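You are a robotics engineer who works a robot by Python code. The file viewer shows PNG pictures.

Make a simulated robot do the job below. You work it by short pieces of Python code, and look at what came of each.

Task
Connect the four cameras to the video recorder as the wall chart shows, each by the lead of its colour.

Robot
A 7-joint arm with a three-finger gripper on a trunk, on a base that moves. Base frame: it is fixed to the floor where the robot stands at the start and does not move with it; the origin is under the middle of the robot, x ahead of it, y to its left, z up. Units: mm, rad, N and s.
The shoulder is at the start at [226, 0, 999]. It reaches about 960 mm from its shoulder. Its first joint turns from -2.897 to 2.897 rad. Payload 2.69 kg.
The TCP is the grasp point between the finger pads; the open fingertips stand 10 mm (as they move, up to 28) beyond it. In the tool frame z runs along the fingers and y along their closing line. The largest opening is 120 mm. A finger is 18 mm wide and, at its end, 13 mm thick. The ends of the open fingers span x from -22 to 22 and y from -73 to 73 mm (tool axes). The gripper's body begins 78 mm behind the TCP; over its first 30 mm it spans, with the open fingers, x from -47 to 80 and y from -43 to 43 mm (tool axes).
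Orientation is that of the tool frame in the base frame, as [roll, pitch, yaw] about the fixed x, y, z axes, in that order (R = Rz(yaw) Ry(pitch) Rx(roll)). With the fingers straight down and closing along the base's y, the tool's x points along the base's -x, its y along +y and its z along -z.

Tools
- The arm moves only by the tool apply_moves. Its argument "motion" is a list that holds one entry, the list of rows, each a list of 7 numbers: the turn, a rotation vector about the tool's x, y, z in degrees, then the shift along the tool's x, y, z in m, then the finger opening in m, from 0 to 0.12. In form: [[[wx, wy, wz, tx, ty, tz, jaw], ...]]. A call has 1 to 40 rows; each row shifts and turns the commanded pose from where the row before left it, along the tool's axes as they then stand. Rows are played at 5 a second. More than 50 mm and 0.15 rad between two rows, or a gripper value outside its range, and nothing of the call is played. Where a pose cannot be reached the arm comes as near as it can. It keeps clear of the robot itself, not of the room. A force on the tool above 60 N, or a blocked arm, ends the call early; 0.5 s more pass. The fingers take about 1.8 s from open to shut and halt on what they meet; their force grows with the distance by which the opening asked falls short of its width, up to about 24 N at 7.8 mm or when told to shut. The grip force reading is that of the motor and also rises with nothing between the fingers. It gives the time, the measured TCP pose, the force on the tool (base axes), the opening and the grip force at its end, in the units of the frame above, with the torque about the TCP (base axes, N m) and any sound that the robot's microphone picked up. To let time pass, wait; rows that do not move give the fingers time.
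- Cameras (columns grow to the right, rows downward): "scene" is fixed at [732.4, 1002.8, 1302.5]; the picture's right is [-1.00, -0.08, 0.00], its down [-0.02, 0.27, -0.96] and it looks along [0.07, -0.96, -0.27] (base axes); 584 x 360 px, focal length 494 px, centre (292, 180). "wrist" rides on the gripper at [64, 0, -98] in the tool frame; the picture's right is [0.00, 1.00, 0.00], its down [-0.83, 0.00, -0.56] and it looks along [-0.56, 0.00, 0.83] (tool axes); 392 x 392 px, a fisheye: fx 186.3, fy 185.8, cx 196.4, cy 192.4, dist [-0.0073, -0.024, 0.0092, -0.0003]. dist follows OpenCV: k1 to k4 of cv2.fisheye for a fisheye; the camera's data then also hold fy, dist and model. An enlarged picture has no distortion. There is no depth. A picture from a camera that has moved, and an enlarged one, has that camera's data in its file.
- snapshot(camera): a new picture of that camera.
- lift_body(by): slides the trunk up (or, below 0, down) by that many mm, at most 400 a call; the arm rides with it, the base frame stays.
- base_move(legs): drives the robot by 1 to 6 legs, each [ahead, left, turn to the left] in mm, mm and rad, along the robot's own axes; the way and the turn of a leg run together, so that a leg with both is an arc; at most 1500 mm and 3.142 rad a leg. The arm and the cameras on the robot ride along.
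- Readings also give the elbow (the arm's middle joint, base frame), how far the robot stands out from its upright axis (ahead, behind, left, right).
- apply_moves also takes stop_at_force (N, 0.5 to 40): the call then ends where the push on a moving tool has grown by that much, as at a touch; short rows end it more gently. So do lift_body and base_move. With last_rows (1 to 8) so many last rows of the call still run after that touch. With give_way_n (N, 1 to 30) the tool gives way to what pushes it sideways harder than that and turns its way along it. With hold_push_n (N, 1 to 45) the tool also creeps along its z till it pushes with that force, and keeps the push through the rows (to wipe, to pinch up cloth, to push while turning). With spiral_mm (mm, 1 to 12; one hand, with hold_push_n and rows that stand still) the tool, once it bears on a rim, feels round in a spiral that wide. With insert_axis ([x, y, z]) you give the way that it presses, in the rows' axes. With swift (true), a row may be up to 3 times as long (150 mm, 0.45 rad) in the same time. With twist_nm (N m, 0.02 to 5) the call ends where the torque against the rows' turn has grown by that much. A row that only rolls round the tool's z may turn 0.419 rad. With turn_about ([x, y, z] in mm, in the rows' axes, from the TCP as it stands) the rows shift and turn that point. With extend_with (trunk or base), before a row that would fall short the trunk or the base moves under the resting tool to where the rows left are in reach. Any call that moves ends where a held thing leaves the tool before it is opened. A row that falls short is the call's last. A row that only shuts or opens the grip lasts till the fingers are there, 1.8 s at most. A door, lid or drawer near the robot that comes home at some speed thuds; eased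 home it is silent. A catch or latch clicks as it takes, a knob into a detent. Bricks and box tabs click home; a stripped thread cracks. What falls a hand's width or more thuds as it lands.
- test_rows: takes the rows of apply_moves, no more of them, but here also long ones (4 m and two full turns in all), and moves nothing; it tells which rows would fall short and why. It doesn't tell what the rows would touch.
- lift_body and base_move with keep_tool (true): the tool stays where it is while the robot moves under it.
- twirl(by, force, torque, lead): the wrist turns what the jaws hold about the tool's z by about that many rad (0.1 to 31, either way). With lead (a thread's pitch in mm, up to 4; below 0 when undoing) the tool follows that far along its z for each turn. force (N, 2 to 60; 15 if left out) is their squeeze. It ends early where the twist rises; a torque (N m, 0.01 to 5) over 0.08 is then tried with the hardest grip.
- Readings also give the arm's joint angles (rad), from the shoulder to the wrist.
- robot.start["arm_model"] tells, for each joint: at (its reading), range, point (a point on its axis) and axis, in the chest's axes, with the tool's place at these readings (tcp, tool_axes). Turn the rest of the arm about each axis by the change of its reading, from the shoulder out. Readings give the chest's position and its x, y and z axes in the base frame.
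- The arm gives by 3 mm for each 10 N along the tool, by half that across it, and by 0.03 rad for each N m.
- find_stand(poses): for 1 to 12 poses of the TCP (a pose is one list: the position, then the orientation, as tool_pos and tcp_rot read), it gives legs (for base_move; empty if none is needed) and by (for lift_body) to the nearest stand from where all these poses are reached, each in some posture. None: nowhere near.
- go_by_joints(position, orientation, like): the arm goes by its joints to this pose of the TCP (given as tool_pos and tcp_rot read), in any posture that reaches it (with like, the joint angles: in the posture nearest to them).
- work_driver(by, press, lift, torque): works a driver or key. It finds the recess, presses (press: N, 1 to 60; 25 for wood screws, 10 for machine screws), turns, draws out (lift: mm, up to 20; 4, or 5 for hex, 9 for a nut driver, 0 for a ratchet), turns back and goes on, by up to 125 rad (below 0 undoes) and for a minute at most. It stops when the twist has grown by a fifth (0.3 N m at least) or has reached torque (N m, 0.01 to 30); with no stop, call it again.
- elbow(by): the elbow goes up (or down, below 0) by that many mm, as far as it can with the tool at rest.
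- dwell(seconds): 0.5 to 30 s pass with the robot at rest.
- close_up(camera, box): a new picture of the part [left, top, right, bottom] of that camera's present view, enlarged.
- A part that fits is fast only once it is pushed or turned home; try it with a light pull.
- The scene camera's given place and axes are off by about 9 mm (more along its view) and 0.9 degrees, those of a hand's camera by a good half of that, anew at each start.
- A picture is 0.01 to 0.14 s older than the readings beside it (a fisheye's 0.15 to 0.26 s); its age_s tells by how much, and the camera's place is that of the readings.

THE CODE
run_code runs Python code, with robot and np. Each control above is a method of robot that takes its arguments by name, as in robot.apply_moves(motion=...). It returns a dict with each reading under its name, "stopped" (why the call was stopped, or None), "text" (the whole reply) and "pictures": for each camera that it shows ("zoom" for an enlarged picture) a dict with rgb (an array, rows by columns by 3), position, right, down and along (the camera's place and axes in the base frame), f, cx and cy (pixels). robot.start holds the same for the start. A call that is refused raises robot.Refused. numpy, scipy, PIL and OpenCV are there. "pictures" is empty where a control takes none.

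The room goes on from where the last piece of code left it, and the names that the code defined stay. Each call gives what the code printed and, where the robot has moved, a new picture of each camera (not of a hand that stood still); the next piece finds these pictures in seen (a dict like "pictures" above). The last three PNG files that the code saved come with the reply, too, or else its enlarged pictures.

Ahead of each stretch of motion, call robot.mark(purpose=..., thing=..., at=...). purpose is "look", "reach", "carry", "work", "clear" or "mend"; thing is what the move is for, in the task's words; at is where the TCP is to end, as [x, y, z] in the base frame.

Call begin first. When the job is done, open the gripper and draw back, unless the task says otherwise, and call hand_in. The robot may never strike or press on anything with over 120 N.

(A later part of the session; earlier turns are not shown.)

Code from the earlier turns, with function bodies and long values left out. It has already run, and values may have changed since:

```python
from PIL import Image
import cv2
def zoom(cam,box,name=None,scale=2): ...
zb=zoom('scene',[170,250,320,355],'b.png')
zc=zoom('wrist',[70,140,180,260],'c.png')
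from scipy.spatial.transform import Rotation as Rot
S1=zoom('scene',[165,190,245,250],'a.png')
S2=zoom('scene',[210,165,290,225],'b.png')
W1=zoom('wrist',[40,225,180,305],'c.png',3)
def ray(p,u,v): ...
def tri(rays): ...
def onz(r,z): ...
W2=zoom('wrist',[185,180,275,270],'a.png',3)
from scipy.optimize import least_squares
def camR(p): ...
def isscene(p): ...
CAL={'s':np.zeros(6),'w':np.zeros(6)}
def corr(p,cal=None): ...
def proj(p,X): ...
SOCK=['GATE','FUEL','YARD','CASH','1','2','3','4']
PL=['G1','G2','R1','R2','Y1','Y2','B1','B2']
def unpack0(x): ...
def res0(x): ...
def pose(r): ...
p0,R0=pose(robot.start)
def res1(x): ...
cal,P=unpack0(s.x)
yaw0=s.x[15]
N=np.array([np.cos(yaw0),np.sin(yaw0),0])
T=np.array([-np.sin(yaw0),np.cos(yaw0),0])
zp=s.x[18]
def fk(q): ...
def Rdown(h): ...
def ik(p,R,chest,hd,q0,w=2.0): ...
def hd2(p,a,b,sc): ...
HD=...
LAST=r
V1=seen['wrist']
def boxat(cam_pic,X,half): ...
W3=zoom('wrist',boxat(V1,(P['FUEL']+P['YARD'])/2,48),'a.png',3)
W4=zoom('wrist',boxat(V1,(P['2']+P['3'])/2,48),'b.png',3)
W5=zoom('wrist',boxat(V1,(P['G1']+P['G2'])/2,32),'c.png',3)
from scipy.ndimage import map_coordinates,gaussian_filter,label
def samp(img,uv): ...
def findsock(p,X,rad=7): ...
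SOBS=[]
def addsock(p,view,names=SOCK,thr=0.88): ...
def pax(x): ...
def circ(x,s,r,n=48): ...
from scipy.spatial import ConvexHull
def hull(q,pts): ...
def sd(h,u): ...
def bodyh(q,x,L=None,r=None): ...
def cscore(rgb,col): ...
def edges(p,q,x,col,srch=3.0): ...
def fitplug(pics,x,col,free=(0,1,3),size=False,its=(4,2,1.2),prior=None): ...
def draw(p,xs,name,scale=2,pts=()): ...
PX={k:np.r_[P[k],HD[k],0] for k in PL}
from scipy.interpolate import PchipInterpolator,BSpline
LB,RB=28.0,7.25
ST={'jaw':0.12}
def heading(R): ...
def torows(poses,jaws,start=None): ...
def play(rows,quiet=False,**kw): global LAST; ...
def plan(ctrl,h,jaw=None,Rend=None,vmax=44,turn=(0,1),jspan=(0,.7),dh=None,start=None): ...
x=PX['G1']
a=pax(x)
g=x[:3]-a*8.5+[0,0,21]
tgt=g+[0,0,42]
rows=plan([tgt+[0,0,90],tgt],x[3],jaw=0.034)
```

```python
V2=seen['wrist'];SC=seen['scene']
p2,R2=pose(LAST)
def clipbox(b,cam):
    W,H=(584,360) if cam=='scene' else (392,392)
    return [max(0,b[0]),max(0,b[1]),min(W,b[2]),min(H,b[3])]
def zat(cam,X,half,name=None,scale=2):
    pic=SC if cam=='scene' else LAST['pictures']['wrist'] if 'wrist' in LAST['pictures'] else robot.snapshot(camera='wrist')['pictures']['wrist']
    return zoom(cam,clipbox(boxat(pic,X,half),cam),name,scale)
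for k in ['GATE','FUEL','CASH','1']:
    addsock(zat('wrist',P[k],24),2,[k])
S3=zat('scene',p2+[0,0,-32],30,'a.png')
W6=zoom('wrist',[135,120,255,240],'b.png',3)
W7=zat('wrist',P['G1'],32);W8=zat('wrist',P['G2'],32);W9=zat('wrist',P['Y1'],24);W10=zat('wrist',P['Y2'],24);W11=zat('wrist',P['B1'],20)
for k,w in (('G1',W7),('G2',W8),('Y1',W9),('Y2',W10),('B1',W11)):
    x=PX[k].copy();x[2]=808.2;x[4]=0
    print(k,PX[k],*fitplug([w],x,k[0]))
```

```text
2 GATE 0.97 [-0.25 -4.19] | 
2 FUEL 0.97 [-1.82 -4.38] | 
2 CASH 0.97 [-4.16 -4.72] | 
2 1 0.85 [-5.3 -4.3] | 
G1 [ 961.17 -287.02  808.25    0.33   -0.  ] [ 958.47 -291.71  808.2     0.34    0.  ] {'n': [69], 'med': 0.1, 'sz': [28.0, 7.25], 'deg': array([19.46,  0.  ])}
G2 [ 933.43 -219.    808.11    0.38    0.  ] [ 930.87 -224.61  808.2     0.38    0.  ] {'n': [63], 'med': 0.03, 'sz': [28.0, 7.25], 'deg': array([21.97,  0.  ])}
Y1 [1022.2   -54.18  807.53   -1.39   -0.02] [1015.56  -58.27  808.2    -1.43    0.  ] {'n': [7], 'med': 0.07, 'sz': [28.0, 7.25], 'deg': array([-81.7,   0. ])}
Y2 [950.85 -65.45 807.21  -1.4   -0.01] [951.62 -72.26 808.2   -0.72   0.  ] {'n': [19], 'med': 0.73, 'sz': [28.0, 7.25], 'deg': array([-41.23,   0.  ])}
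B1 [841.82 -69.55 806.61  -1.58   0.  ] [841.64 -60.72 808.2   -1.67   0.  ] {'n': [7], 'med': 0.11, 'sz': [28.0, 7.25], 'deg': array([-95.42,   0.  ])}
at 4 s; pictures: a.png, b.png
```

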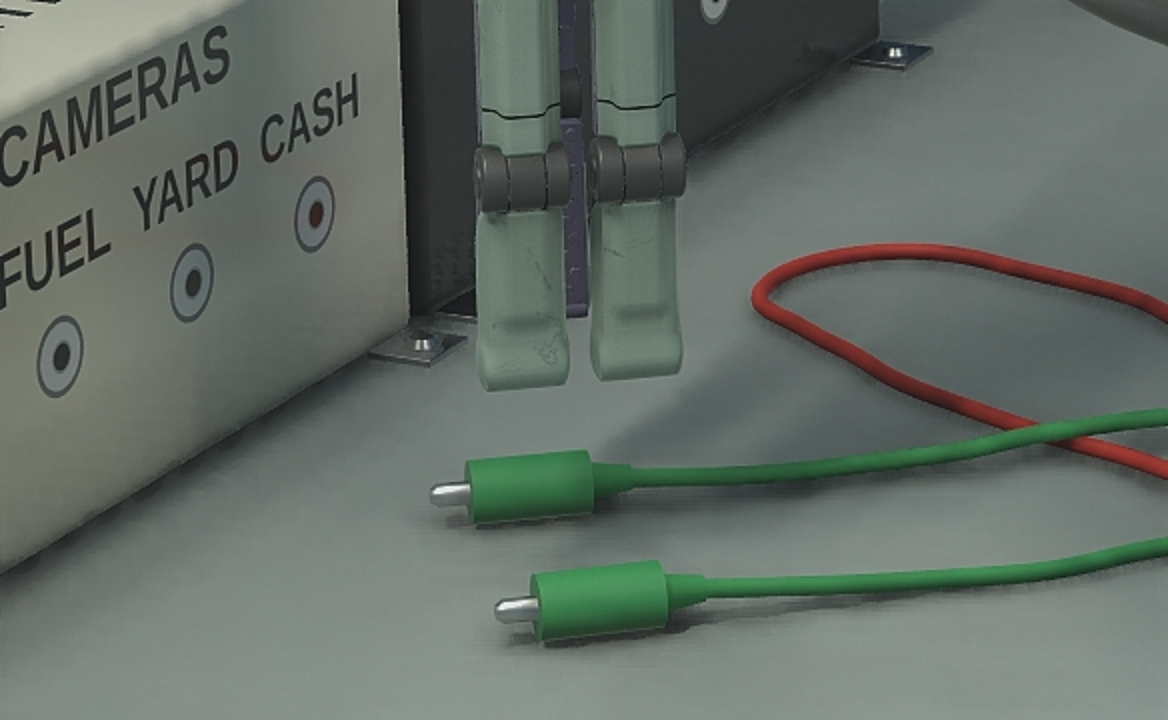

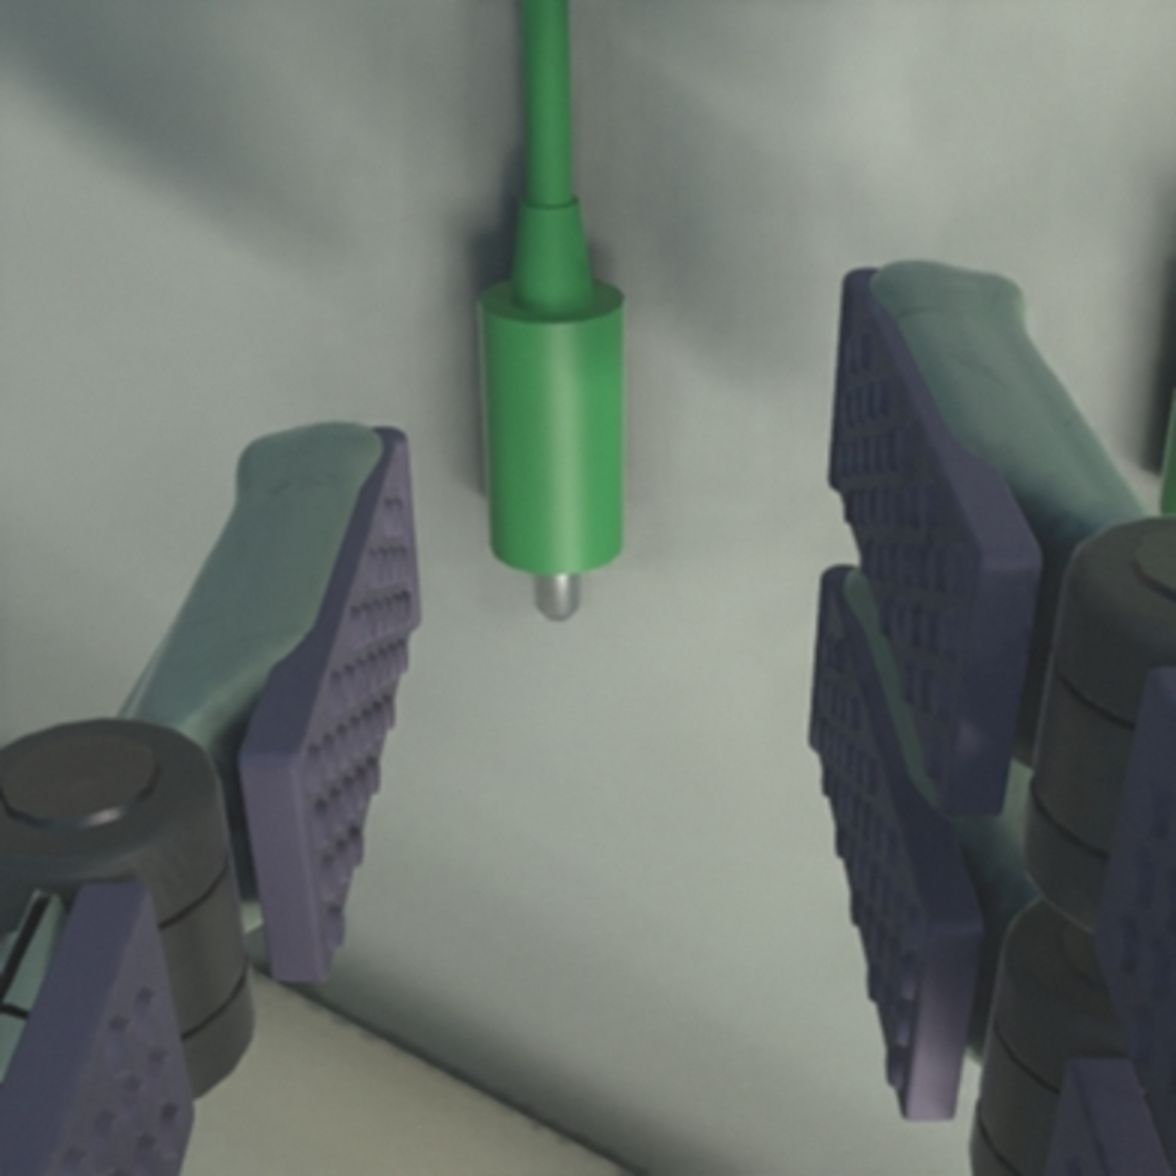

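```python
def meta(p): return {a:b for a,b in p.items() if a!='rgb'}
def up(u,v,s): return np.array([(u+.5)/s-.5,(v+.5)/s-.5])
V0=robot.start['pictures']['wrist']
# finger corners: (pic, toolpose, uv, x, side, top?, opening, sigma px)
FO=[]
for (u,v,x,sg,top) in [(302,757,9,-1,1),(326,978,-9,-1,1),(405,430,9,-1,0),(420,622,-9,-1,0),(982,570,22,1,1),(947,812,4,1,1),(845,271,22,1,0),(830,484,4,1,0),(930,928,-4,1,1),(905,1117,-22,1,1),(823,568,-4,1,0),(811,742,-22,1,0)]:
    FO.append((meta(W6),(p2,R2),up(u,v,3),x,sg,top,34.2,2.0))
for (u,v,x,sg,top) in [(141,487,9,-1,1),(218,620,-9,-1,1),(380,233,9,-1,0),(416,348,-9,-1,0)]:
    FO.append((meta(zc),(p0,R0),up(u,v,2),x,sg,top,120,3.0))
for (u,v,x,sg,top) in [(868,468,22,1,0),(853,548,4,1,0),(843,568,-4,1,0),(827,630,-22,1,0),(948,668,4,1,1),(898,753,-22,1,1)]:
    FO.append((meta(V0),(p0,R0),up(u,v,3),x,sg,top,120,1.5))
EO=[]
def addplug(k,p,view,shift=(0,0)):
    x=PX[k].copy();x[2]=808.2;x[4]=0;x[:2]+=shift
    x,i=fitplug([p],x,k[0],prior=np.array([5,5,5,.03,.03]));e,ppm=edges(p,corr(p),x,k[0],1.0)
    print(k,view,x,i['n'],i['med'])
    if i['n'][0]>35 and i['med']<0.3: EO.append((k,meta(p),e,ppm,view))
for k in ('G1','G2'): addplug(k,S1,'s');addplug(k,W5,1);addplug(k,zc,0)
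addplug('G1',W7,2,(-3,-5));addplug('G2',W8,2,(-3,-5))
PX['B2'][:2]=[769,-67.5]
for k in ('Y1','Y2','B1','B2'): addplug(k,zb,'s');addplug(k,W2,0)
for k in ('R1','R2'): addplug(k,zat('scene',P[k],30),'s');addplug(k,zc,0)
for k,w in (('Y1',W9),('Y2',W10),('B1',W11)): addplug(k,w,2,(-5,-12))
def corr2(p,cal,dv):
    q=corr(p,cal)
    if dv is not None:
        Rv=Rot.from_rotvec(np.radians(dv[3:])).as_matrix();q['position']=q['position']+dv[:3]
        for a in ('right','down','along'): q[a]=Rv@q[a]
    return q
VS={0:np.array([3,3,.6,.1,.1,.25])}
def unpack(x,views):
    cal={'s':x[:6],'w':x[6:12]}; g=x[12:15]; yaw=x[15]/57.3; sp,gap,dn,zp=x[16:20]
    t=np.array([-np.sin(yaw),np.cos(yaw),0]);n=np.array([t[1],-t[0],0]); Q={}
    for i,k in enumerate(SOCK): Q[k]=g-t*(sp*i+(gap if i>3 else 0))+(n*dn if i>3 else 0)
    X={k:np.r_[x[20+3*i:22+3*i],zp,x[22+3*i]/57.3,0] for i,k in enumerate(PL)}
    fg=x[44:49]
    dv={v:x[49+6*i:55+6*i] for i,v in enumerate(views)}
    return cal,Q,X,fg,dv
def BA(x0):
    views=sorted({o[-1] for o in SOBS+EO if o[-1]!='s'})
    x0=np.r_[x0,np.zeros(49+6*len(views)-len(x0))]
    def f(x,split=False):
        cal,Q,X,fg,dv=unpack(x,views);cache={}
        def C(p,v):
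            key=(v,p['f'],p['cx'],p['cy'])
            if key not in cache: cache[key]=corr2(p,cal,dv.get(v))
            return cache[key]
        r1=[(proj(C(p,v),Q[k])[0]-uv)/p['f']*((Q[k]-p['position'])@p['along'])/0.2 for k,p,uv,v in SOBS]
        r2=[sd(bodyh(C(p,v),X[k]),e)/ppm/1.2 for k,p,e,ppm,v in EO]
        r3=[]
        for p,(pt,Rt),uv,xx,sg,top,w,sig in FO:
            xc=xx-np.sign(xx-(0 if sg<0 else 13*np.sign(xx)))*fg[4]
            Xt=np.array([xc,sg*(w/2+fg[2]),(fg[0] if w<100 else fg[3])-top*fg[1]])
            r3.append((proj(C(p,'f'),pt+Rt@Xt)[0]-uv)/sig)
        r4=[x[:3]/[7,7,12],x[3:6]/0.6,x[6:9]/3.5,x[9:12]/0.35,[x[18]/0.5,(fg[3]-10)/0.7,(fg[0]-27.5)/1,fg[2]/1,fg[4]/0.5]]
        r4.append((proj(C(S3,'s'),p2+R2@[0,17.1+11,fg[0]])[0]-up(582,384,2))/2)
        for v in views: r4.append(dv[v]/VS.get(v,np.array([.5,.5,.5,.1,.1,.1])))
        if split: return r1,r2,r3,r4
        return np.concatenate(r1+r2+r3+r4)
    s=least_squares(f,x0,loss='soft_l1',max_nfev=25)
    cal,Q,X,fg,dv=unpack(s.x,views);sg=np.sqrt(np.diag(np.linalg.inv(s.jac.T@s.jac)))
    print('cost',s.cost,cal,'\n',s.x[12:20],'fg',fg,'\nsig',sg[:20],'\n',dv)
    r1,r2,r3,r4=f(s.x,True);print('sock',np.round([np.linalg.norm(a)*.2 for a in r1],2));print('plug',np.round([np.median(abs(a))*1.2 for a in r2],2));print('fing',np.round([np.linalg.norm(a) for a in r3],1),r4[5])
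    return s.x,cal,Q,X
XB=np.r_[CAL['s'],CAL['w'],P['GATE'],yaw0*57.3,56.2,45.6,0,808,np.concatenate([[PX[k][0],PX[k][1],PX[k][3]*57.3] for k in PL]),27.5,45,0,10,0]
XB,cal,Q,X=BA(XB)
print(Q,X)
```

```text
G1 s [ 963.7  -286.29  808.2     0.33    0.  ] [62] 0.05
G1 1 [ 961.2  -287.02  808.2     0.33    0.  ] [69] 0.11
G1 0 [ 962.45 -287.87  808.2     0.31    0.  ] [67] 0.14
G2 s [ 936.09 -217.71  808.2     0.37    0.  ] [62] 0.06
G2 1 [ 933.35 -219.03  808.2     0.38    0.  ] [69] 0.1
G2 0 [ 934.62 -219.61  808.2     0.36    0.  ] [68] 0.2
G1 2 [ 958.47 -291.7   808.2     0.34    0.  ] [69] 0.1
G2 2 [ 929.02 -225.34  808.2     0.38    0.  ] [62] 0.04
Y1 s [1021.76  -52.69  808.2    -1.4     0.  ] [67] 0.08
Y1 0 [1021.53  -54.38  808.2    -1.41    0.  ] [69] 0.18
Y2 s [950.54 -63.76 808.2   -1.41   0.  ] [66] 0.06
Y2 0 [949.66 -65.5  808.2   -1.4    0.  ] [69] 0.21
B1 s [841.72 -67.49 808.2   -1.58   0.  ] [67] 0.05
B1 0 [840.24 -69.27 808.2   -1.59   0.  ] [62] 0.18
B2 s [769.44 -66.16 808.2   -1.59   0.  ] [67] 0.04
B2 0 [767.77 -67.88 808.2   -1.58   0.  ] [62] 0.12
R1 s [ 667.36 -276.38  808.2     2.23    0.  ] [60] 0.14
R1 0 [ 666.28 -276.61  808.2     2.31    0.  ] [61] 0.12
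R2 s [ 725.01 -222.19  808.2     2.27    0.  ] [61] 0.13
R2 0 [ 723.95 -223.08  808.2     2.34    0.  ] [62] 0.12
Y1 2 [1015.35  -59.28  808.2    -1.42    0.  ] [64] 0.18
Y2 2 [944.32 -71.54 808.2   -1.42   0.  ] [64] 0.13
B1 2 [836.74 -77.13 808.2   -1.58   0.  ] [56] 0.19
cost 70.21306656216477 {'s': array([ 5.27, -4.7 ,  6.74,  0.83,  1.13,  0.3 ]), 'w': array([ 0.42, -1.38, -1.71,  0.39, -0.53,  0.59])} 
 [1081.74 -218.62  844.    -19.49   55.92   45.99    0.09  806.86] fg [25.76 47.08  1.41 10.66  0.3 ] 
sig [4.67 1.61 3.06 0.04 0.2  0.07 0.39 0.68 1.27 0.1  0.14 0.17 0.8  1.08 1.44 0.21 0.12 0.2  0.21 1.45] 
 {0: array([ 0.4 , -0.84, -0.11,  0.1 , -0.06,  0.21]), 1: array([-0.22, -0.8 ,  0.02, -0.11, -0.01, -0.01]), 2: array([ 0.18,  0.57,  0.31, -0.01,  0.05, -0.22])}
sock [0.09 0.07 0.05 0.05 0.01 0.03 0.05 0.05 0.01 0.03 0.02 0.04 0.32 0.24 0.19 0.15 0.11 0.09 0.13 0.14 0.17 0.11 0.05 0.02 0.02 0.15 0.08 0.01 0.13
 0.17 0.04 0.28]
plug [0.09 0.1  0.19 0.12 0.14 0.18 0.06 0.14 0.1  0.13 0.09 0.17 0.1  0.19 0.08 0.09 0.28 0.12 0.31 0.1  0.25 0.23 0.08]
fing [2.3 3.  0.9 1.4 2.7 0.7 3.1 3.1 0.5 0.7 2.9 2.8 0.5 0.8 1.6 1.4 1.1 2.7 0.5 1.7 2.  2.2] [ 0.17 -1.48]
{'GATE': array([1081.74, -218.62,  844.  ]), 'FUEL': array([1063.09, -271.34,  844.  ]), 'YARD': array([1044.43, -324.06,  844.  ]), 'CASH': array([1025.78, -376.78,  844.  ]), '1': array([ 991.86, -472.89,  844.  ]), '2': array([ 973.21, -525.61,  844.  ]), '3': array([ 954.55, -578.33,  844.  ]), '4': array([ 935.9 , -631.05,  844.  ])} {'G1': array([ 959.79, -292.31,  806.86,    0.32,    0.  ]), 'G2': array([ 932.53, -224.03,  806.86,    0.36,    0.  ]), 'R1': array([ 664.5 , -279.42,  806.86,    2.29,    0.  ]), 'R2': array([ 722.52, -226.04,  806.86,    2.32,    0.  ]), 'Y1': array([1020.07,  -59.87,  806.86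,   -1.42,    0.  ]), 'Y2': array([948.79, -70.24, 806.86,  -1.42,   0.  ]), 'B1': array([840.07, -73.05, 806.86,  -1.6 ,   0.  ]), 'B2': array([767.92, -70.92, 806.86,  -1.59,   0.  ])}
at 4 s; pictures: 043_zoom.png, 044_zoom.png
```

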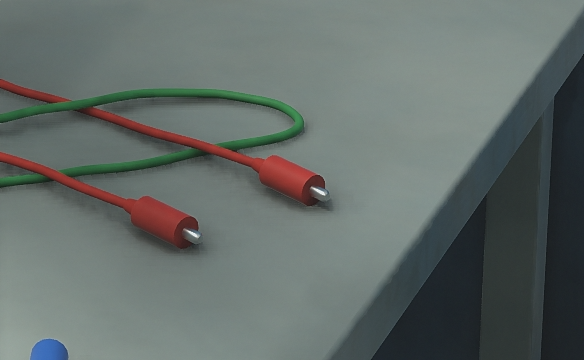

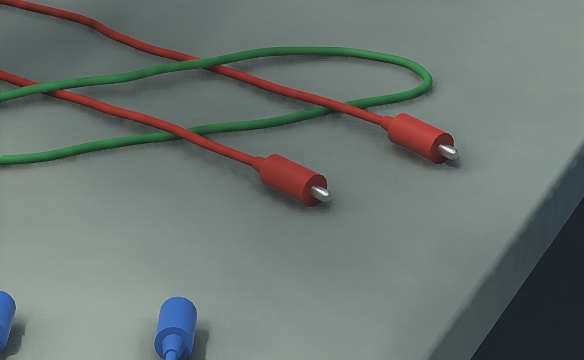

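```python
def accept(cal,Q,X=None):
    global yaw0,N,T,zp
    CAL.update(cal);P.update(Q);yaw0=XB[15]/57.3;zp=XB[19]
    N=np.array([np.cos(yaw0),np.sin(yaw0),0]);T=np.array([-np.sin(yaw0),np.cos(yaw0),0])
    if X:
        PX.update(X);P.update({k:v[:3].copy() for k,v in X.items()})
accept(cal,Q,X)
fg=XB[44:49]
for p,(pt,Rt),uv,xx,sg,top,w,sig in FO:
    o,d=ray(corr(p),*uv);o=Rt.T@(o-pt);d=Rt.T@d;z=(fg[0] if w<100 else fg[3])-top*fg[1]
    print(xx,sg,top,w,o+d*(z-o[2])/d[2])
print('cam',o)
print('plug in tool',R2.T@(PX['G1'][:3]-p2))
pts=[p2+R2@[x,y,fg[0]] for x,y in [(22,28),(4,28),(-4,28),(-22,28),(9,-18),(-9,-18)]]
S4=zat('scene',p2+[0,0,-25],20)
draw(S4,[PX['G1']],'a.png',2,pts)
draw(W6,[PX['G1']],'b.png',3,[p2+R2@[x,y,z] for x,y in [(22,18.5),(4,18.5),(-4,18.5),(-22,18.5),(9,-18.5),(-9,-18.5)] for z in (fg[0],fg[0]-fg[1])])
```

```text
9 -1 1 34.2 [  8.73 -19.32 -21.31]
-9 -1 1 34.2 [ -8.45 -19.63 -21.31]
9 -1 0 34.2 [  8.79 -18.06  25.76]
-9 -1 0 34.2 [ -9.35 -18.07  25.76]
22 1 1 34.2 [ 20.77  18.87 -21.31]
4 1 1 34.2 [  4.47  18.7  -21.31]
22 1 0 34.2 [21.78 17.06 25.76]
4 1 0 34.2 [ 3.68 17.11 25.76]
-4 1 1 34.2 [ -4.54  18.59 -21.31]
-22 1 1 34.2 [-21.34  18.57 -21.31]
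-4 1 0 34.2 [-4.24 17.03 25.76]
-22 1 0 34.2 [-22.36  17.1   25.76]
9 -1 1 120 [  9.04 -61.38 -36.42]
-9 -1 1 120 [ -8.   -61.14 -36.42]
9 -1 0 120 [  9.26 -60.17  10.66]
-9 -1 0 120 [ -8.37 -60.2   10.66]
22 1 0 120 [22.22 62.57 10.66]
4 1 0 120 [ 1.1  63.42 10.66]
-4 1 0 120 [-4.68 62.03 10.66]
-22 1 0 120 [-24.3   62.38  10.66]
4 1 1 120 [  4.05  63.73 -36.42]
-22 1 1 120 [-19.3   61.99 -36.42]
cam [ 64.59   0.49 -97.99]
plug in tool [-7.44 -6.89 63.75]
at 4 s; pictures: a.png, b.png
```

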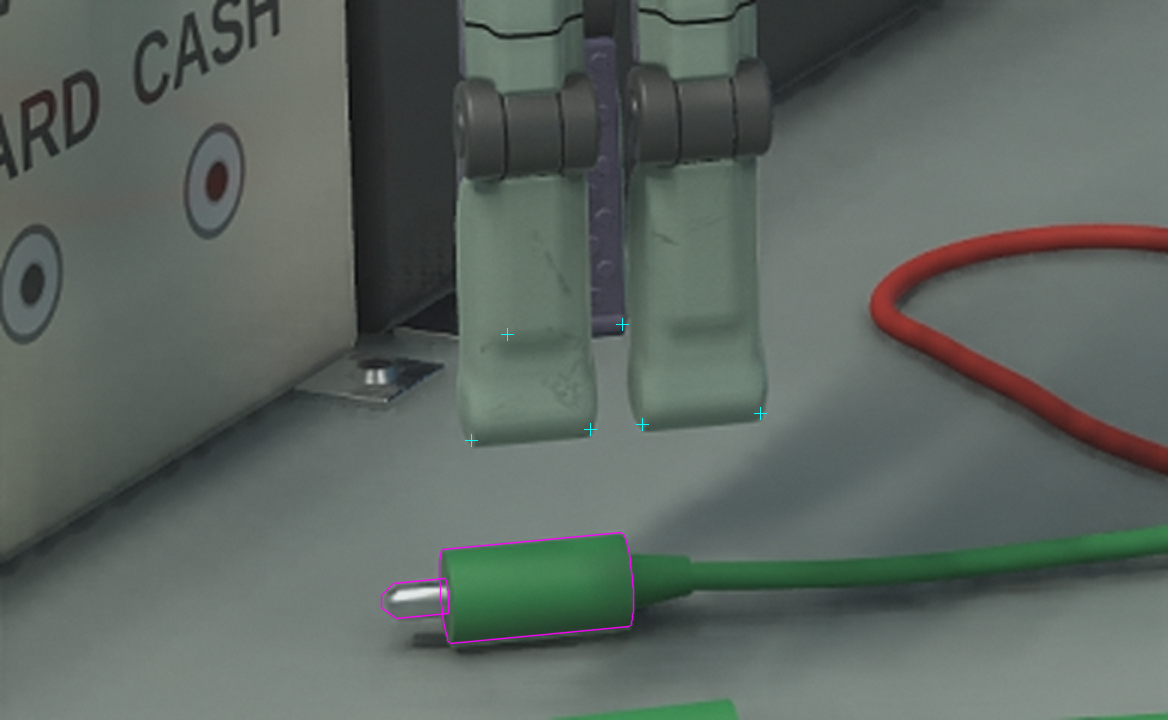

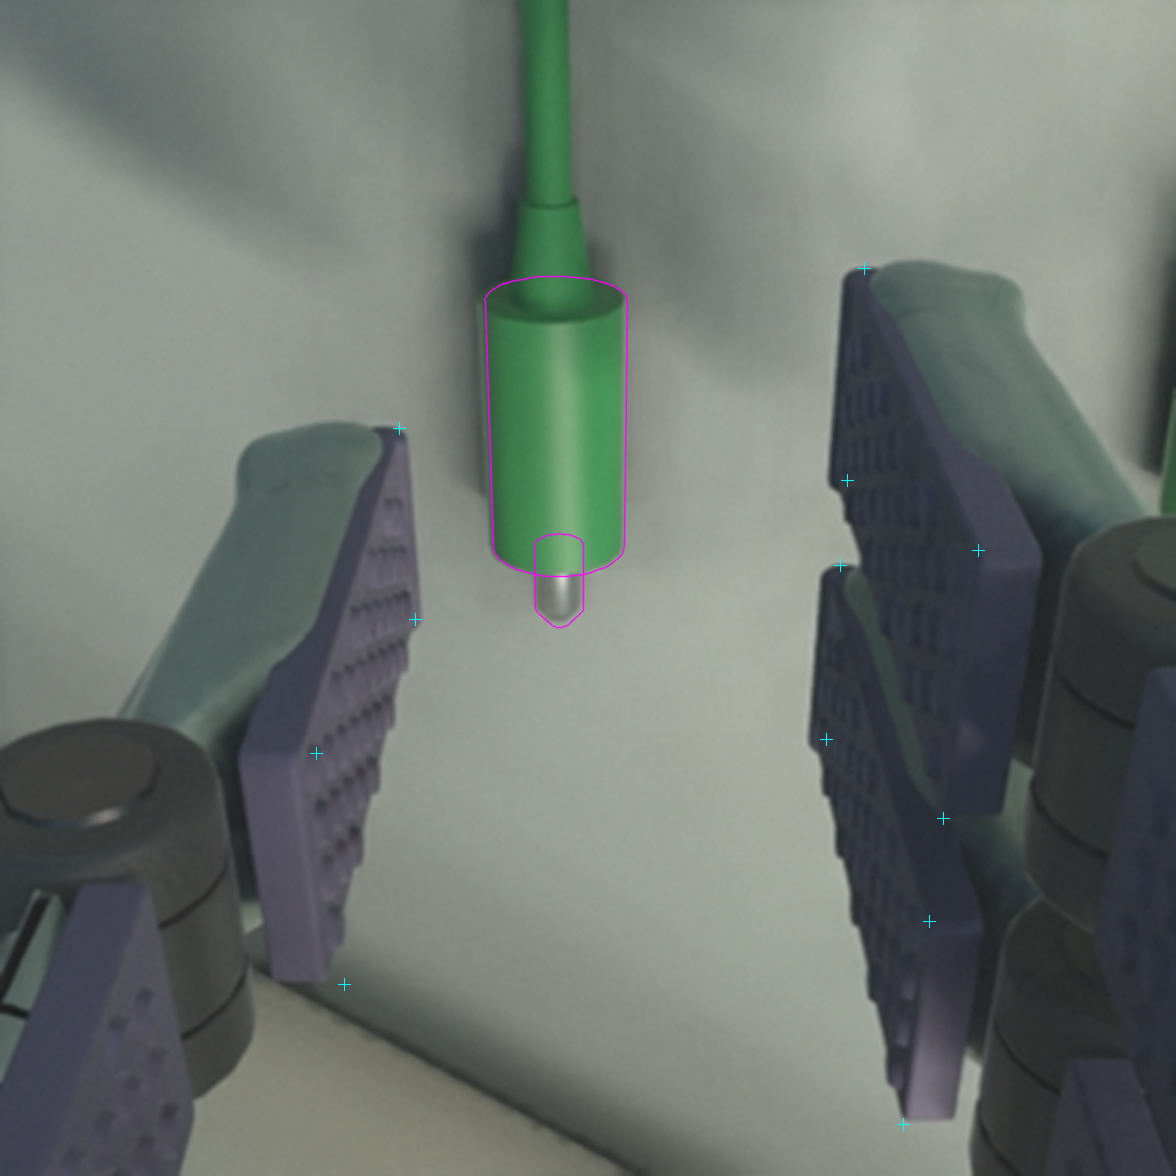

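```python
GT=np.array([-8.8,-0.45,22.0])
def grasp_pose(x):
    R=Rdown(x[3]);return x[:3]-R@GT,R
x,i=fitplug([W6],PX['G1'],'G',its=(1.5,1));print(x,i)
g,Rg=grasp_pose(x)
r=play(plan([g+[0,0,22],g],x[3],jaw=0.024));print(g)
def intool(x,r=None):
    p,R=pose(r or LAST);a=R.T@pax(x)
    return R.T@(x[:3]-p),np.degrees([np.arctan2(a[1],-a[0]),-np.arcsin(a[2])])
Wg=zoom('wrist',[150,135,250,235])
x2,i=fitplug([Wg],x,'G',its=(2,1.2,1));print(x2,i,intool(x2))
x3,i=fitplug([Wg],x2,'G',free=(0,1,2,3),its=(1.2,1));print(x3,i,intool(x3))
draw(Wg,[x2],'a.png',2)
Sg=zat('scene',g+[0,0,-10],20,'b.png')
```

```text
[ 959.65 -292.61  806.86    0.33    0.  ] {'n': [69], 'med': 0.12, 'sz': [28.0, 7.25], 'deg': array([18.87,  0.  ])}
t 5.5 pos [ 953.1 -294.6  830.2] nt 996.8 40.2 hd 19.0 z-ax [0.1  0.07] F(n,t,z) [-0.17  0.47  0.6 ] w 24.4 0.1 stop None
   q [-0.831, 1.686, 1.513, 1.641, 1.454, 1.621, 1.676] elbow [767.3, 15.7, 1044.5] chest z 999.4
   > joints allow a turn about the tool's z of: [1.222, -4.712]
[ 951.18 -295.03  828.86]
[ 959.59 -291.69  806.86    0.32    0.  ] {'n': [64], 'med': 0.09, 'sz': [28.0, 7.25], 'deg': array([18.39,  0.  ])} (array([-7.04,  0.62, 23.35]), array([-0.61, -0.11]))
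[ 960.96 -291.18  804.94    0.32    0.  ] {'n': [67], 'med': 0.05, 'sz': [28.0, 7.25], 'deg': array([18.17,  0.  ])} (array([-8.49,  0.66, 25.27]), array([-0.83, -0.11]))
at 5 s; pictures: scene, wrist, a.png, b.png
```

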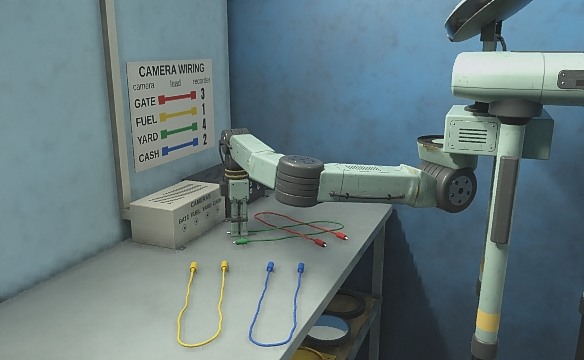

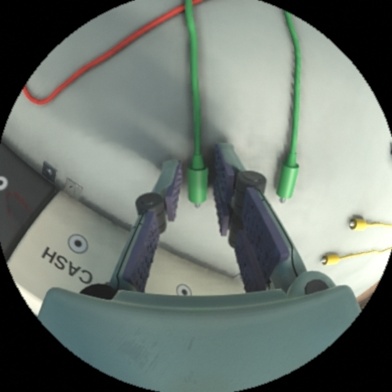

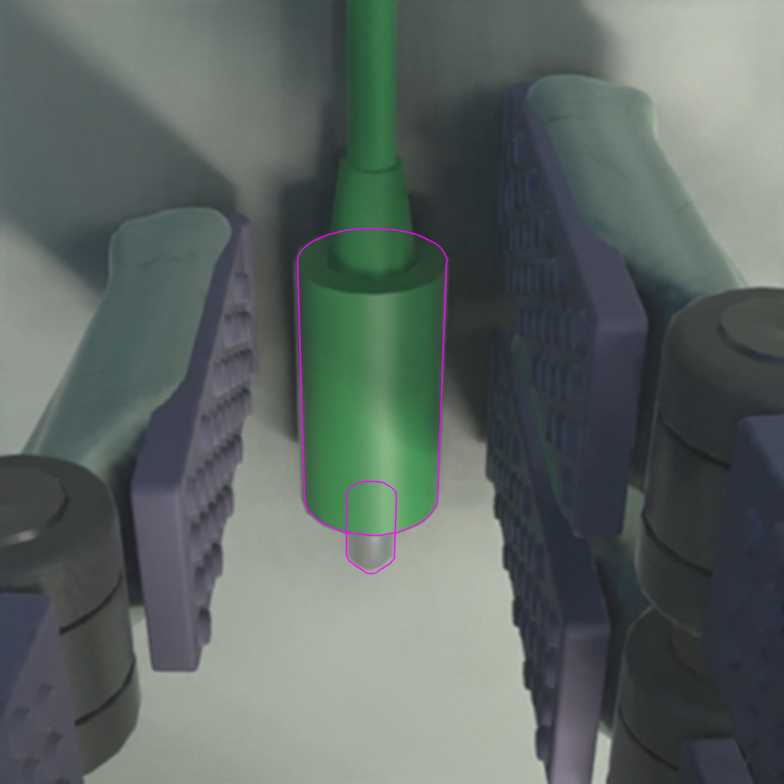

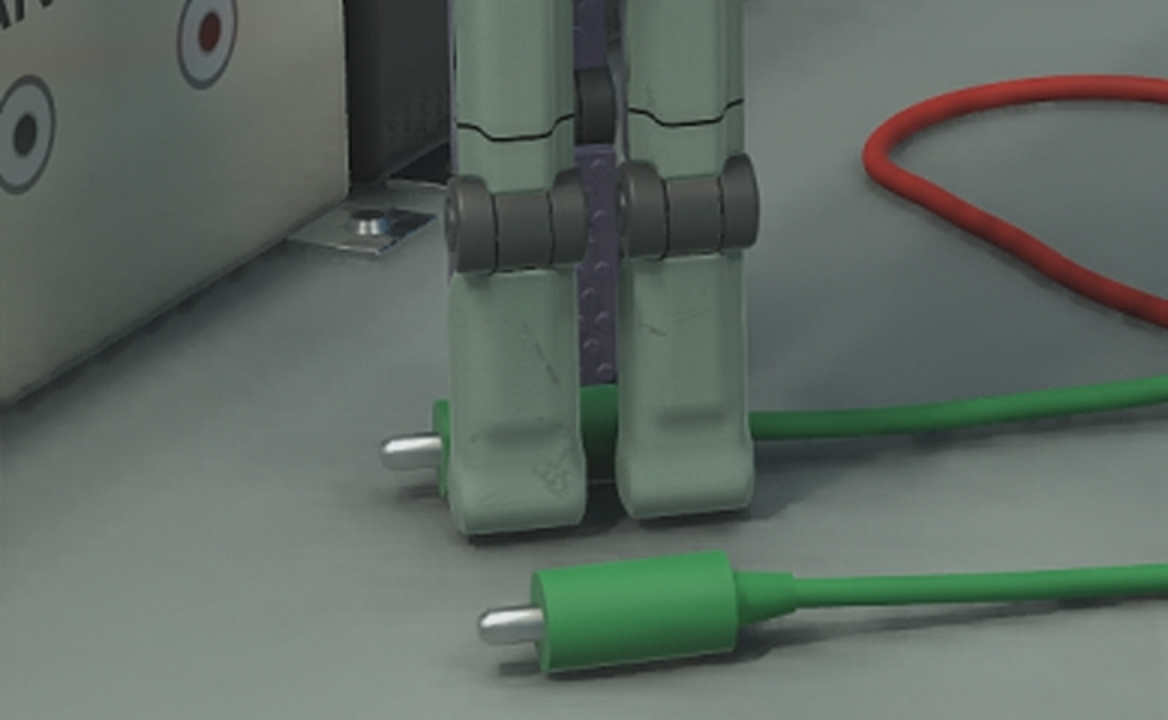

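```python
p3,R3=pose(LAST)
def patch(p,pt,Rt,y=28,xr=(-26,26),zr=(-45,30),st=0.2):
    A,B=np.meshgrid(np.arange(*xr,st),np.arange(*zr,st));X=np.c_[A.ravel(),np.full(A.size,y),B.ravel()]@Rt.T+pt
    return samp(p['rgb'].astype(float).mean(2),proj(corr(p),X)).reshape(A.shape).astype(np.float32)
a=patch(S4,p2,R2,xr=(-22,22),zr=(-32,20));b=patch(Sg,p3,R3,xr=(-26,26),zr=(-36,24))
m=cv2.matchTemplate(b,a,cv2.TM_CCOEFF_NORMED);print(m.max(),np.array(np.unravel_index(m.argmax(),m.shape))*0.2-4)
print(fitplug([Wg,W6,S4],x2,'G',free=(0,1,2,3),size=True,its=(1.2,1)))
for w in (Wg,W6,W5,S4): print(fitplug([w],x2,'G',size=True,its=(1.2,1)))
for k in ['FUEL','CASH']: addsock(zat('wrist',P[k],22),3,[k])
e,ppm=edges(Wg,corr(Wg),x2,'G',1.0);EO.append(('G1',meta(Wg),e,ppm,3))
def addplug(k,p,view,shift=(0,0)):
    x=PX[k].copy();x[:2]+=shift
    x,i=fitplug([p],x,k[0],prior=np.array([5,5,5,.03,.03]),its=(3,1.5,1));e,ppm=edges(p,corr(p),x,k[0],1.0)
    print(k,view,x,i['n'],i['med'])
    if i['n'][0]>35 and i['med']<0.3: EO.append((k,meta(p),e,ppm,view))
for k,h in (('G2',36),('Y1',22),('Y2',24)): addplug(k,zat('wrist',P[k],h),3)
print([robot.snapshot(camera='wrist')['pictures']['wrist']['position'] for _ in range(3)])
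Image.fromarray(np.hstack([patch(S4,p2,R2),patch(Sg,p3,R3)]).astype(np.uint8)).save('a.png')
```

```text
0.8485393 [0.6 0. ]
(array([ 959.81, -292.37,  806.64,    0.33,    0.  ]), {'n': [65, 69, 60], 'med': 0.15, 'sz': array([27.87,  7.25]), 'deg': array([19.08,  0.  ])})
(array([ 959.41, -291.71,  806.86,    0.32,    0.  ]), {'n': [65], 'med': 0.04, 'sz': array([28.67,  7.11]), 'deg': array([18.24,  0.  ])})
(array([ 959.68, -292.59,  806.86,    0.33,    0.  ]), {'n': [69], 'med': 0.03, 'sz': array([28.08,  7.12]), 'deg': array([18.78,  0.  ])})
(array([ 960.02, -290.68,  806.86,    0.32,    0.  ]), {'n': [69], 'med': 0.04, 'sz': array([28.12,  7.13]), 'deg': array([18.5,  0. ])})
(array([ 959.55, -291.79,  806.86,    0.33,    0.  ]), {'n': [62], 'med': 0.03, 'sz': array([27.56,  7.28]), 'deg': array([18.93,  0.  ])})
3 FUEL 0.87 [ 0.72 -0.49] | 
3 CASH 0.97 [0.58 0.04] | 
G2 3 [ 932.69 -223.51  806.86    0.36    0.  ] [68] 0.07
Y1 3 [1019.02  -61.47  806.86   -1.43    0.  ] [62] 0.11
Y2 3 [948.37 -71.42 806.86  -1.44   0.  ] [64] 0.13
[array([ 893.9, -314.8,  928.1]), array([ 893.9, -314.8,  928.1]), array([ 893.9, -314.8,  928.1])]
at 5 s; pictures: a.png
```

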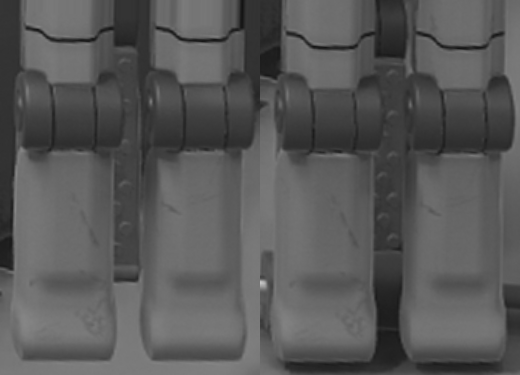

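```python
RB=7.12
r=play([[0,0,0,0.0018,0.0009,0.001,0.024],[0,0,0,0,0,0,0.0]])
def held(col,x=None,name='a.png',free=(0,1,2,3)):
    p,R=pose(LAST)
    w=zoom('wrist',[150,135,250,235])
    if x is None: x=np.r_[p+R@GT,heading(R),np.arcsin(-R[2,0])]
    x,i=fitplug([w],x,col,free=(0,1,3),its=(2.5,1.5))
    x,i=fitplug([w],x,col,free=free,its=(1.2,1,0.8));print('held',x,i['n'],i['med'],intool(x))
    if name: draw(w,[x],name,2)
    return x,w
xh,Wh=held('G',free=(0,1,3));xh,Wh=held('G')
Sg=zat('scene',g+[0,0,-10],20,'b.png')
```

```text
t 6.4 pos [ 951.3 -294.2  828.7] nt 995.0 40.0 hd 19.0 z-ax [0.1  0.07] F(n,t,z) [ 0.73 -0.27 -0.6 ] w 14.9 23.7 stop None
   q [-0.833, 1.684, 1.513, 1.649, 1.454, 1.62, 1.67] elbow [771.5, 16.5, 1044.0] chest z 999.4
   > joints allow a turn about the tool's z of: [1.222, -4.712]
held [ 961.23 -291.56  806.72    0.31    0.  ] [53] 0.07 (array([-10.2 ,  -0.75,  22.  ]), array([-1.13,  0.  ]))
held [ 959.35 -292.09  809.18    0.31    0.  ] [51] 0.05 (array([-8.26, -0.64, 19.54]), array([-1.2,  0. ]))
at 6 s; pictures: scene, wrist, a.png, b.png
```

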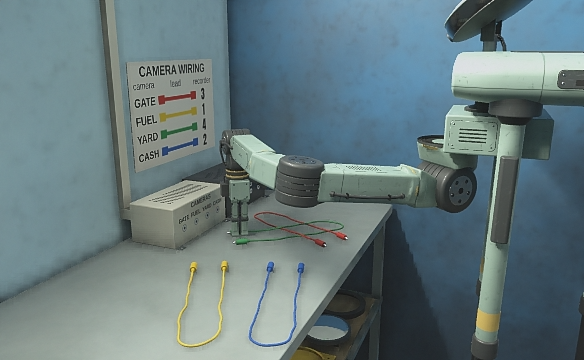

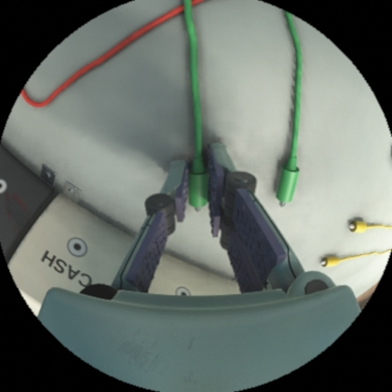

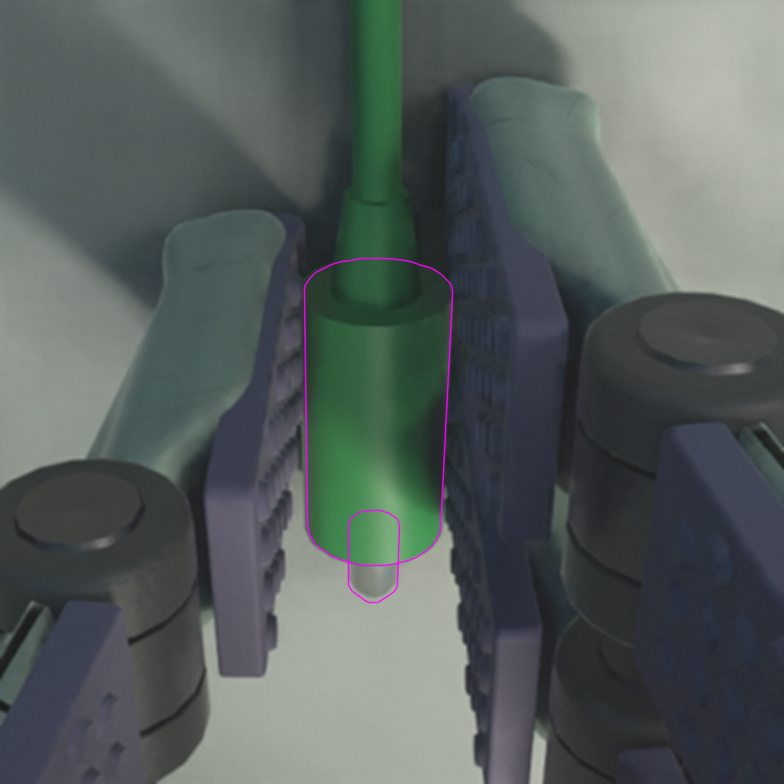

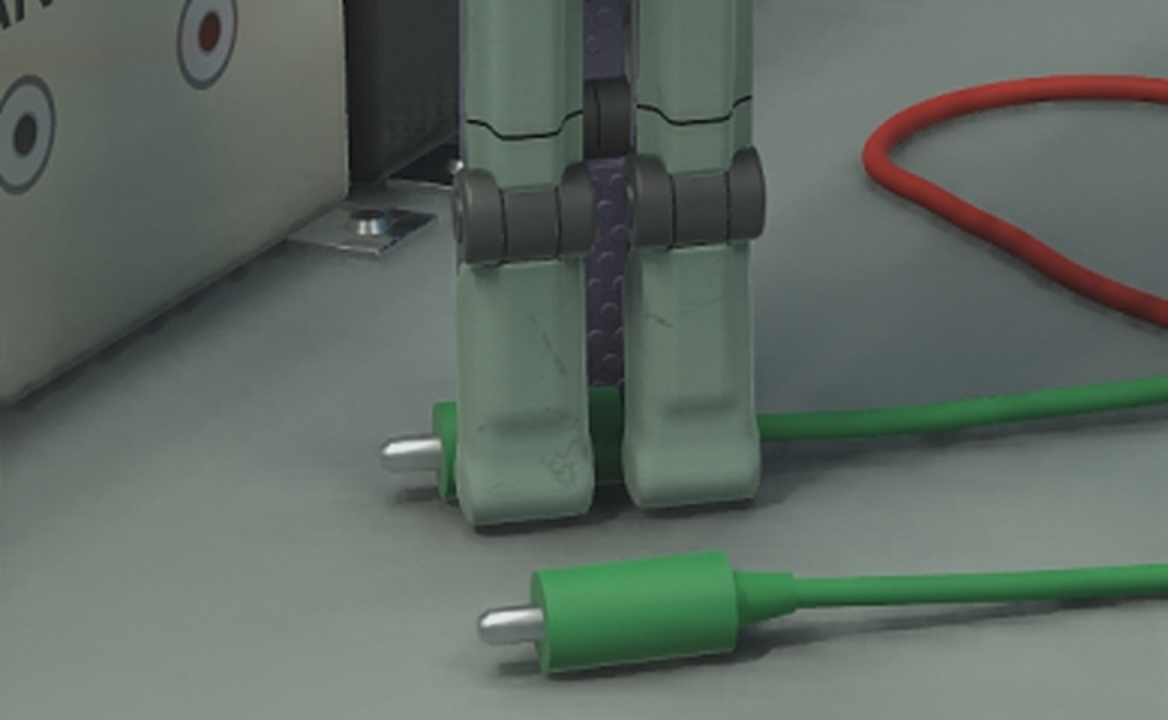

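```python
def nt(n,t,z): return N*n+T*t+np.array([0,0,z])
def sock_pose(k,c,yw,gap):
    # c: plug centre in the tool, yw: its yaw in the tool (deg); gap: pin tip to face
    h=yaw0-np.radians(yw);R=Rdown(h)
    return P[k]-N*(LB/2+9+gap)-R@c,h
c=np.array([-9.5,-0.7,21.2])
tg,h=sock_pose('4',c,-1.1,7)
p,_=pose(LAST)
rows=plan([p+[0,0,55],nt(975,-120,900),nt(975,tg@T,tg[2]+8),tg],h,turn=(0.08,0.8),vmax=40)
print(len(rows),robot.test_rows(motion=[rows])['text'])
robot.mark(purpose='carry',thing='green lead',at=[float(v) for v in tg])
r=play(rows);print(tg,np.degrees(h))
xh,Wh=held('G')
Sg=zat('scene',P['4']-N*12,16,'b.png')
print(findsock(Wh,P['4'])[1:],findsock(Sg,P['4'])[1:])
```

```text
13 every row is in reach
t 9.5 pos [ 899.1 -619.7  865.3] nt 1054.3 -284.3 hd -18.48 z-ax [-0.08 -0.07] F(n,t,z) [-0.73 -0.04  0.7 ] w 14.9 23.7 stop None
   q [0.042, 1.73, 1.552, 0.908, 1.456, 1.682, 2.187] elbow [760.4, -284.8, 1055.9] chest z 999.4
   > joints allow a turn about the tool's z of: [0.698, -5.236]
[ 898.82 -617.38  865.2 ] -18.38624192121884
held [ 905.82 -620.74  847.94   -0.34   -0.  ] [53] 0.08 (array([-6.73,  1.17, 17.36]), array([-1.18, -0.  ]))
(0.9809291958808899, array([1.33, 1.88])) (0.9758506417274475, array([-0.64, -0.36]))
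at 10 s; pictures: scene, wrist, a.png, b.png
```

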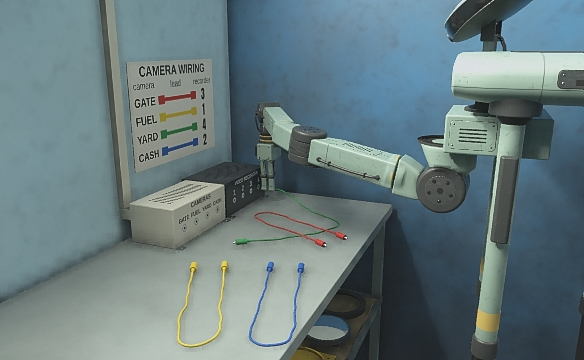

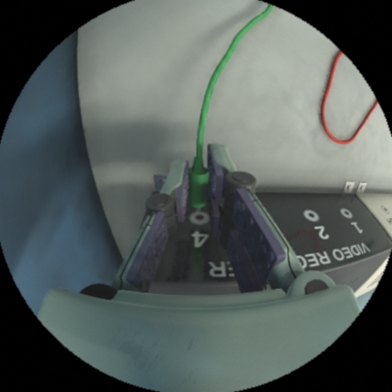

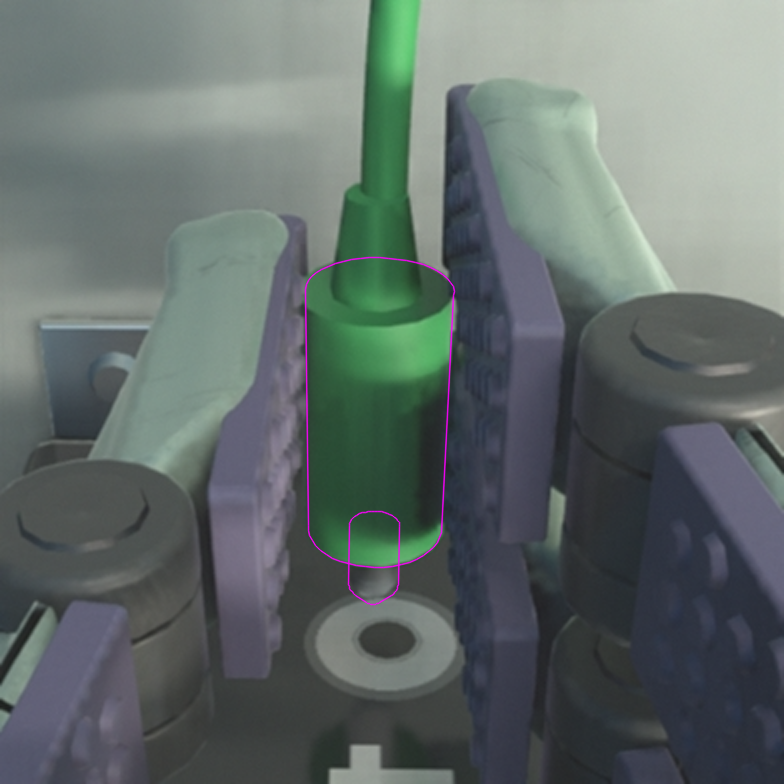

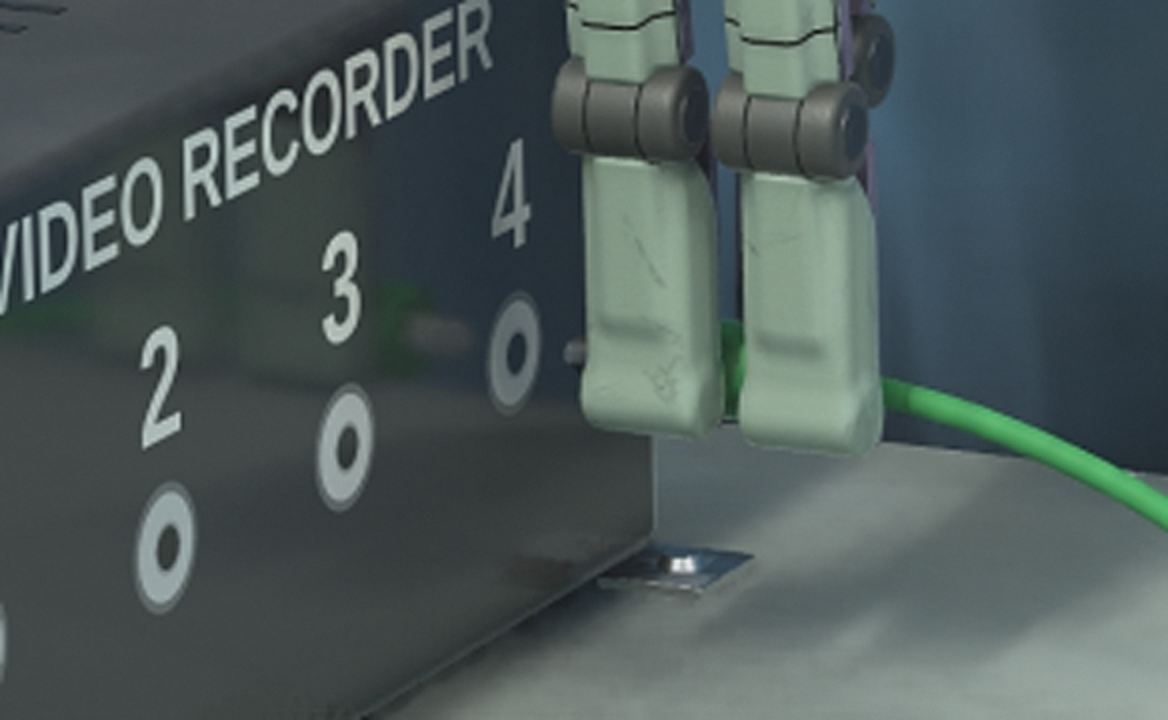

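```python
sn=robot.snapshot(camera='wrist');print(sn['text'],sn['pictures']['wrist']['position'],Wh['position'],LAST['pictures']['wrist']['position'])
def rel(k,W,S,uw,us):
    cw,cs=corr(W),corr(S)
    Xs,e1=tri([ray(cw,*findsock(W,P[k])[0]),ray(cs,*findsock(S,P[k])[0])])
    Xp,e2=tri([ray(cw,*uw),ray(cs,*us)])
    d=Xs-Xp;print('sock',Xs,e1,'pin',Xp,e2,'d(n,t,z)',np.array([d@N,d@T,d[2]]));return Xs,Xp
Xs,Xp=rel('4',Wh,Sg,up(373,577,2),up(580,352,2))
# tool pose from a wrist picture
Cs=[(R.T@(v['position']-p),R.T@camR(v)) for v,p,R in ((V0,p0,R0),(LAST['pictures']['wrist'],*pose(LAST)))]
print(Cs)
CT,CR=Cs[0]
def picpose(w):
    R=camR(w)@CR.T;return w['position']-R@CT,R
print(picpose(W6)[0],p2,picpose(Wg)[0],p3,picpose(Wh)[0],pose(LAST)[0])
pp,RR=picpose(Wh);print(RR.T@(Xp-pp),np.degrees(heading(RR)))
```

```text
Traceback (most recent call last):
  File "code19", line 2, in <module>
    sn=robot.snapshot(camera='wrist');print(sn['text'],sn['pictures']['wrist']['position'],Wh['position'],LAST['pictures']['wrist']['position'])
                                                                                                          ~~~~~~~~~~~~~~~~^^^^^^^^^
KeyError: 'wrist'
at 10 s; pictures: none, as the robot has not moved
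```

```python
print(sn['text'],sn['pictures']['wrist']['position'],Wh['position'],seen['wrist']['position'])
def rel(k,W,S,uw,us):
    cw,cs=corr(W),corr(S)
    Xs,e1=tri([ray(cw,*findsock(W,P[k])[0]),ray(cs,*findsock(S,P[k])[0])])
    Xp,e2=tri([ray(cw,*uw),ray(cs,*us)])
    d=Xs-Xp;print('sock',Xs,e1,'pin',Xp,e2,'d(n,t,z)',np.array([d@N,d@T,d[2]]));return Xs,Xp
Xs,Xp=rel('4',Wh,Sg,up(373,577,2),up(580,352,2))
CT,CR=R0.T@(V0['position']-p0),R0.T@camR(V0)
def picpose(w):
    R=camR(w)@CR.T;return w['position']-R@CT,R
print(picpose(W6)[0],p2,picpose(Wg)[0],p3,picpose(Wh)[0],pose(LAST)[0],picpose(V1)[0])
pp,RR=picpose(Wh);print(RR.T@(Xp-pp),np.degrees(heading(RR)),RR[:,2]*57.3)
for w in (W6,Wg,Wh): print(np.degrees(heading(picpose(w)[1])),picpose(w)[1][:,2]*57.3)
```

```text
taken [ 838.  -598.6  965.4] [ 838.  -598.6  965.4] [ 838.  -598.6  965.4]
sock [ 936.12 -629.86  844.76] [0.8944552797057507, 0.8944552797057265] pin [ 926.23 -628.21  845.54] [0.9557656544339326, 0.9557656544339834] d(n,t,z) [ 9.88  1.75 -0.78]
[ 951.52 -289.39  873.41] [ 950.4 -288.3  870.6] [ 952.89 -294.39  830.71] [ 953.1 -294.6  830.2] [ 897.29 -618.72  868.13] [ 899.1 -619.7  865.3] [ 736.14 -317.68 1097.02]
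[-30.43   0.19  22.63] -18.363612095899395 [ -0.    -0.21 -57.3 ]
19.16335230676161 [ -0.08   0.1  -57.3 ]
19.069842383530872 [ -0.06   0.04 -57.3 ]
-18.363612095899395 [ -0.    -0.21 -57.3 ]
at 10 s; pictures: none, as the robot has not moved
```

```python
def steps(ds,jaw=None,R=None):
    R=pose(LAST)[1] if R is None else R
    return [[0,0,0]+[float(a) for a in R.T@nt(*d)/1000]+[ST['jaw'] if jaw is None else jaw] for d in ds]
robot.mark(purpose='work',thing='green lead',at=[float(v) for v in tg+N*16])
r=play(steps([(2.5,1.75,-0.8),(2,0,0)]+[(2.5,0,0)]*6),stop_at_force=22)
Wi=zoom('wrist',[150,135,250,235],'a.png')
Si=zat('scene',P['4']-N*12,16,'b.png')
```

```text
t 11.5 pos [ 915.6 -622.4  865.7] nt 1070.8 -281.3 hd -18.66 z-ax [-0.52  0.08] F(n,t,z) [-8.92  1.51  1.9 ] w 14.9 24.4 stop None
   q [0.103, 1.723, 1.562, 0.757, 1.463, 1.693, 2.279] elbow [750.3, -307.1, 1057.0] chest z 999.6
   > joints allow a turn about the tool's z of: [0.698, -5.236]
   > heard: snap
at 12 s; pictures: scene, wrist, a.png, b.png
```

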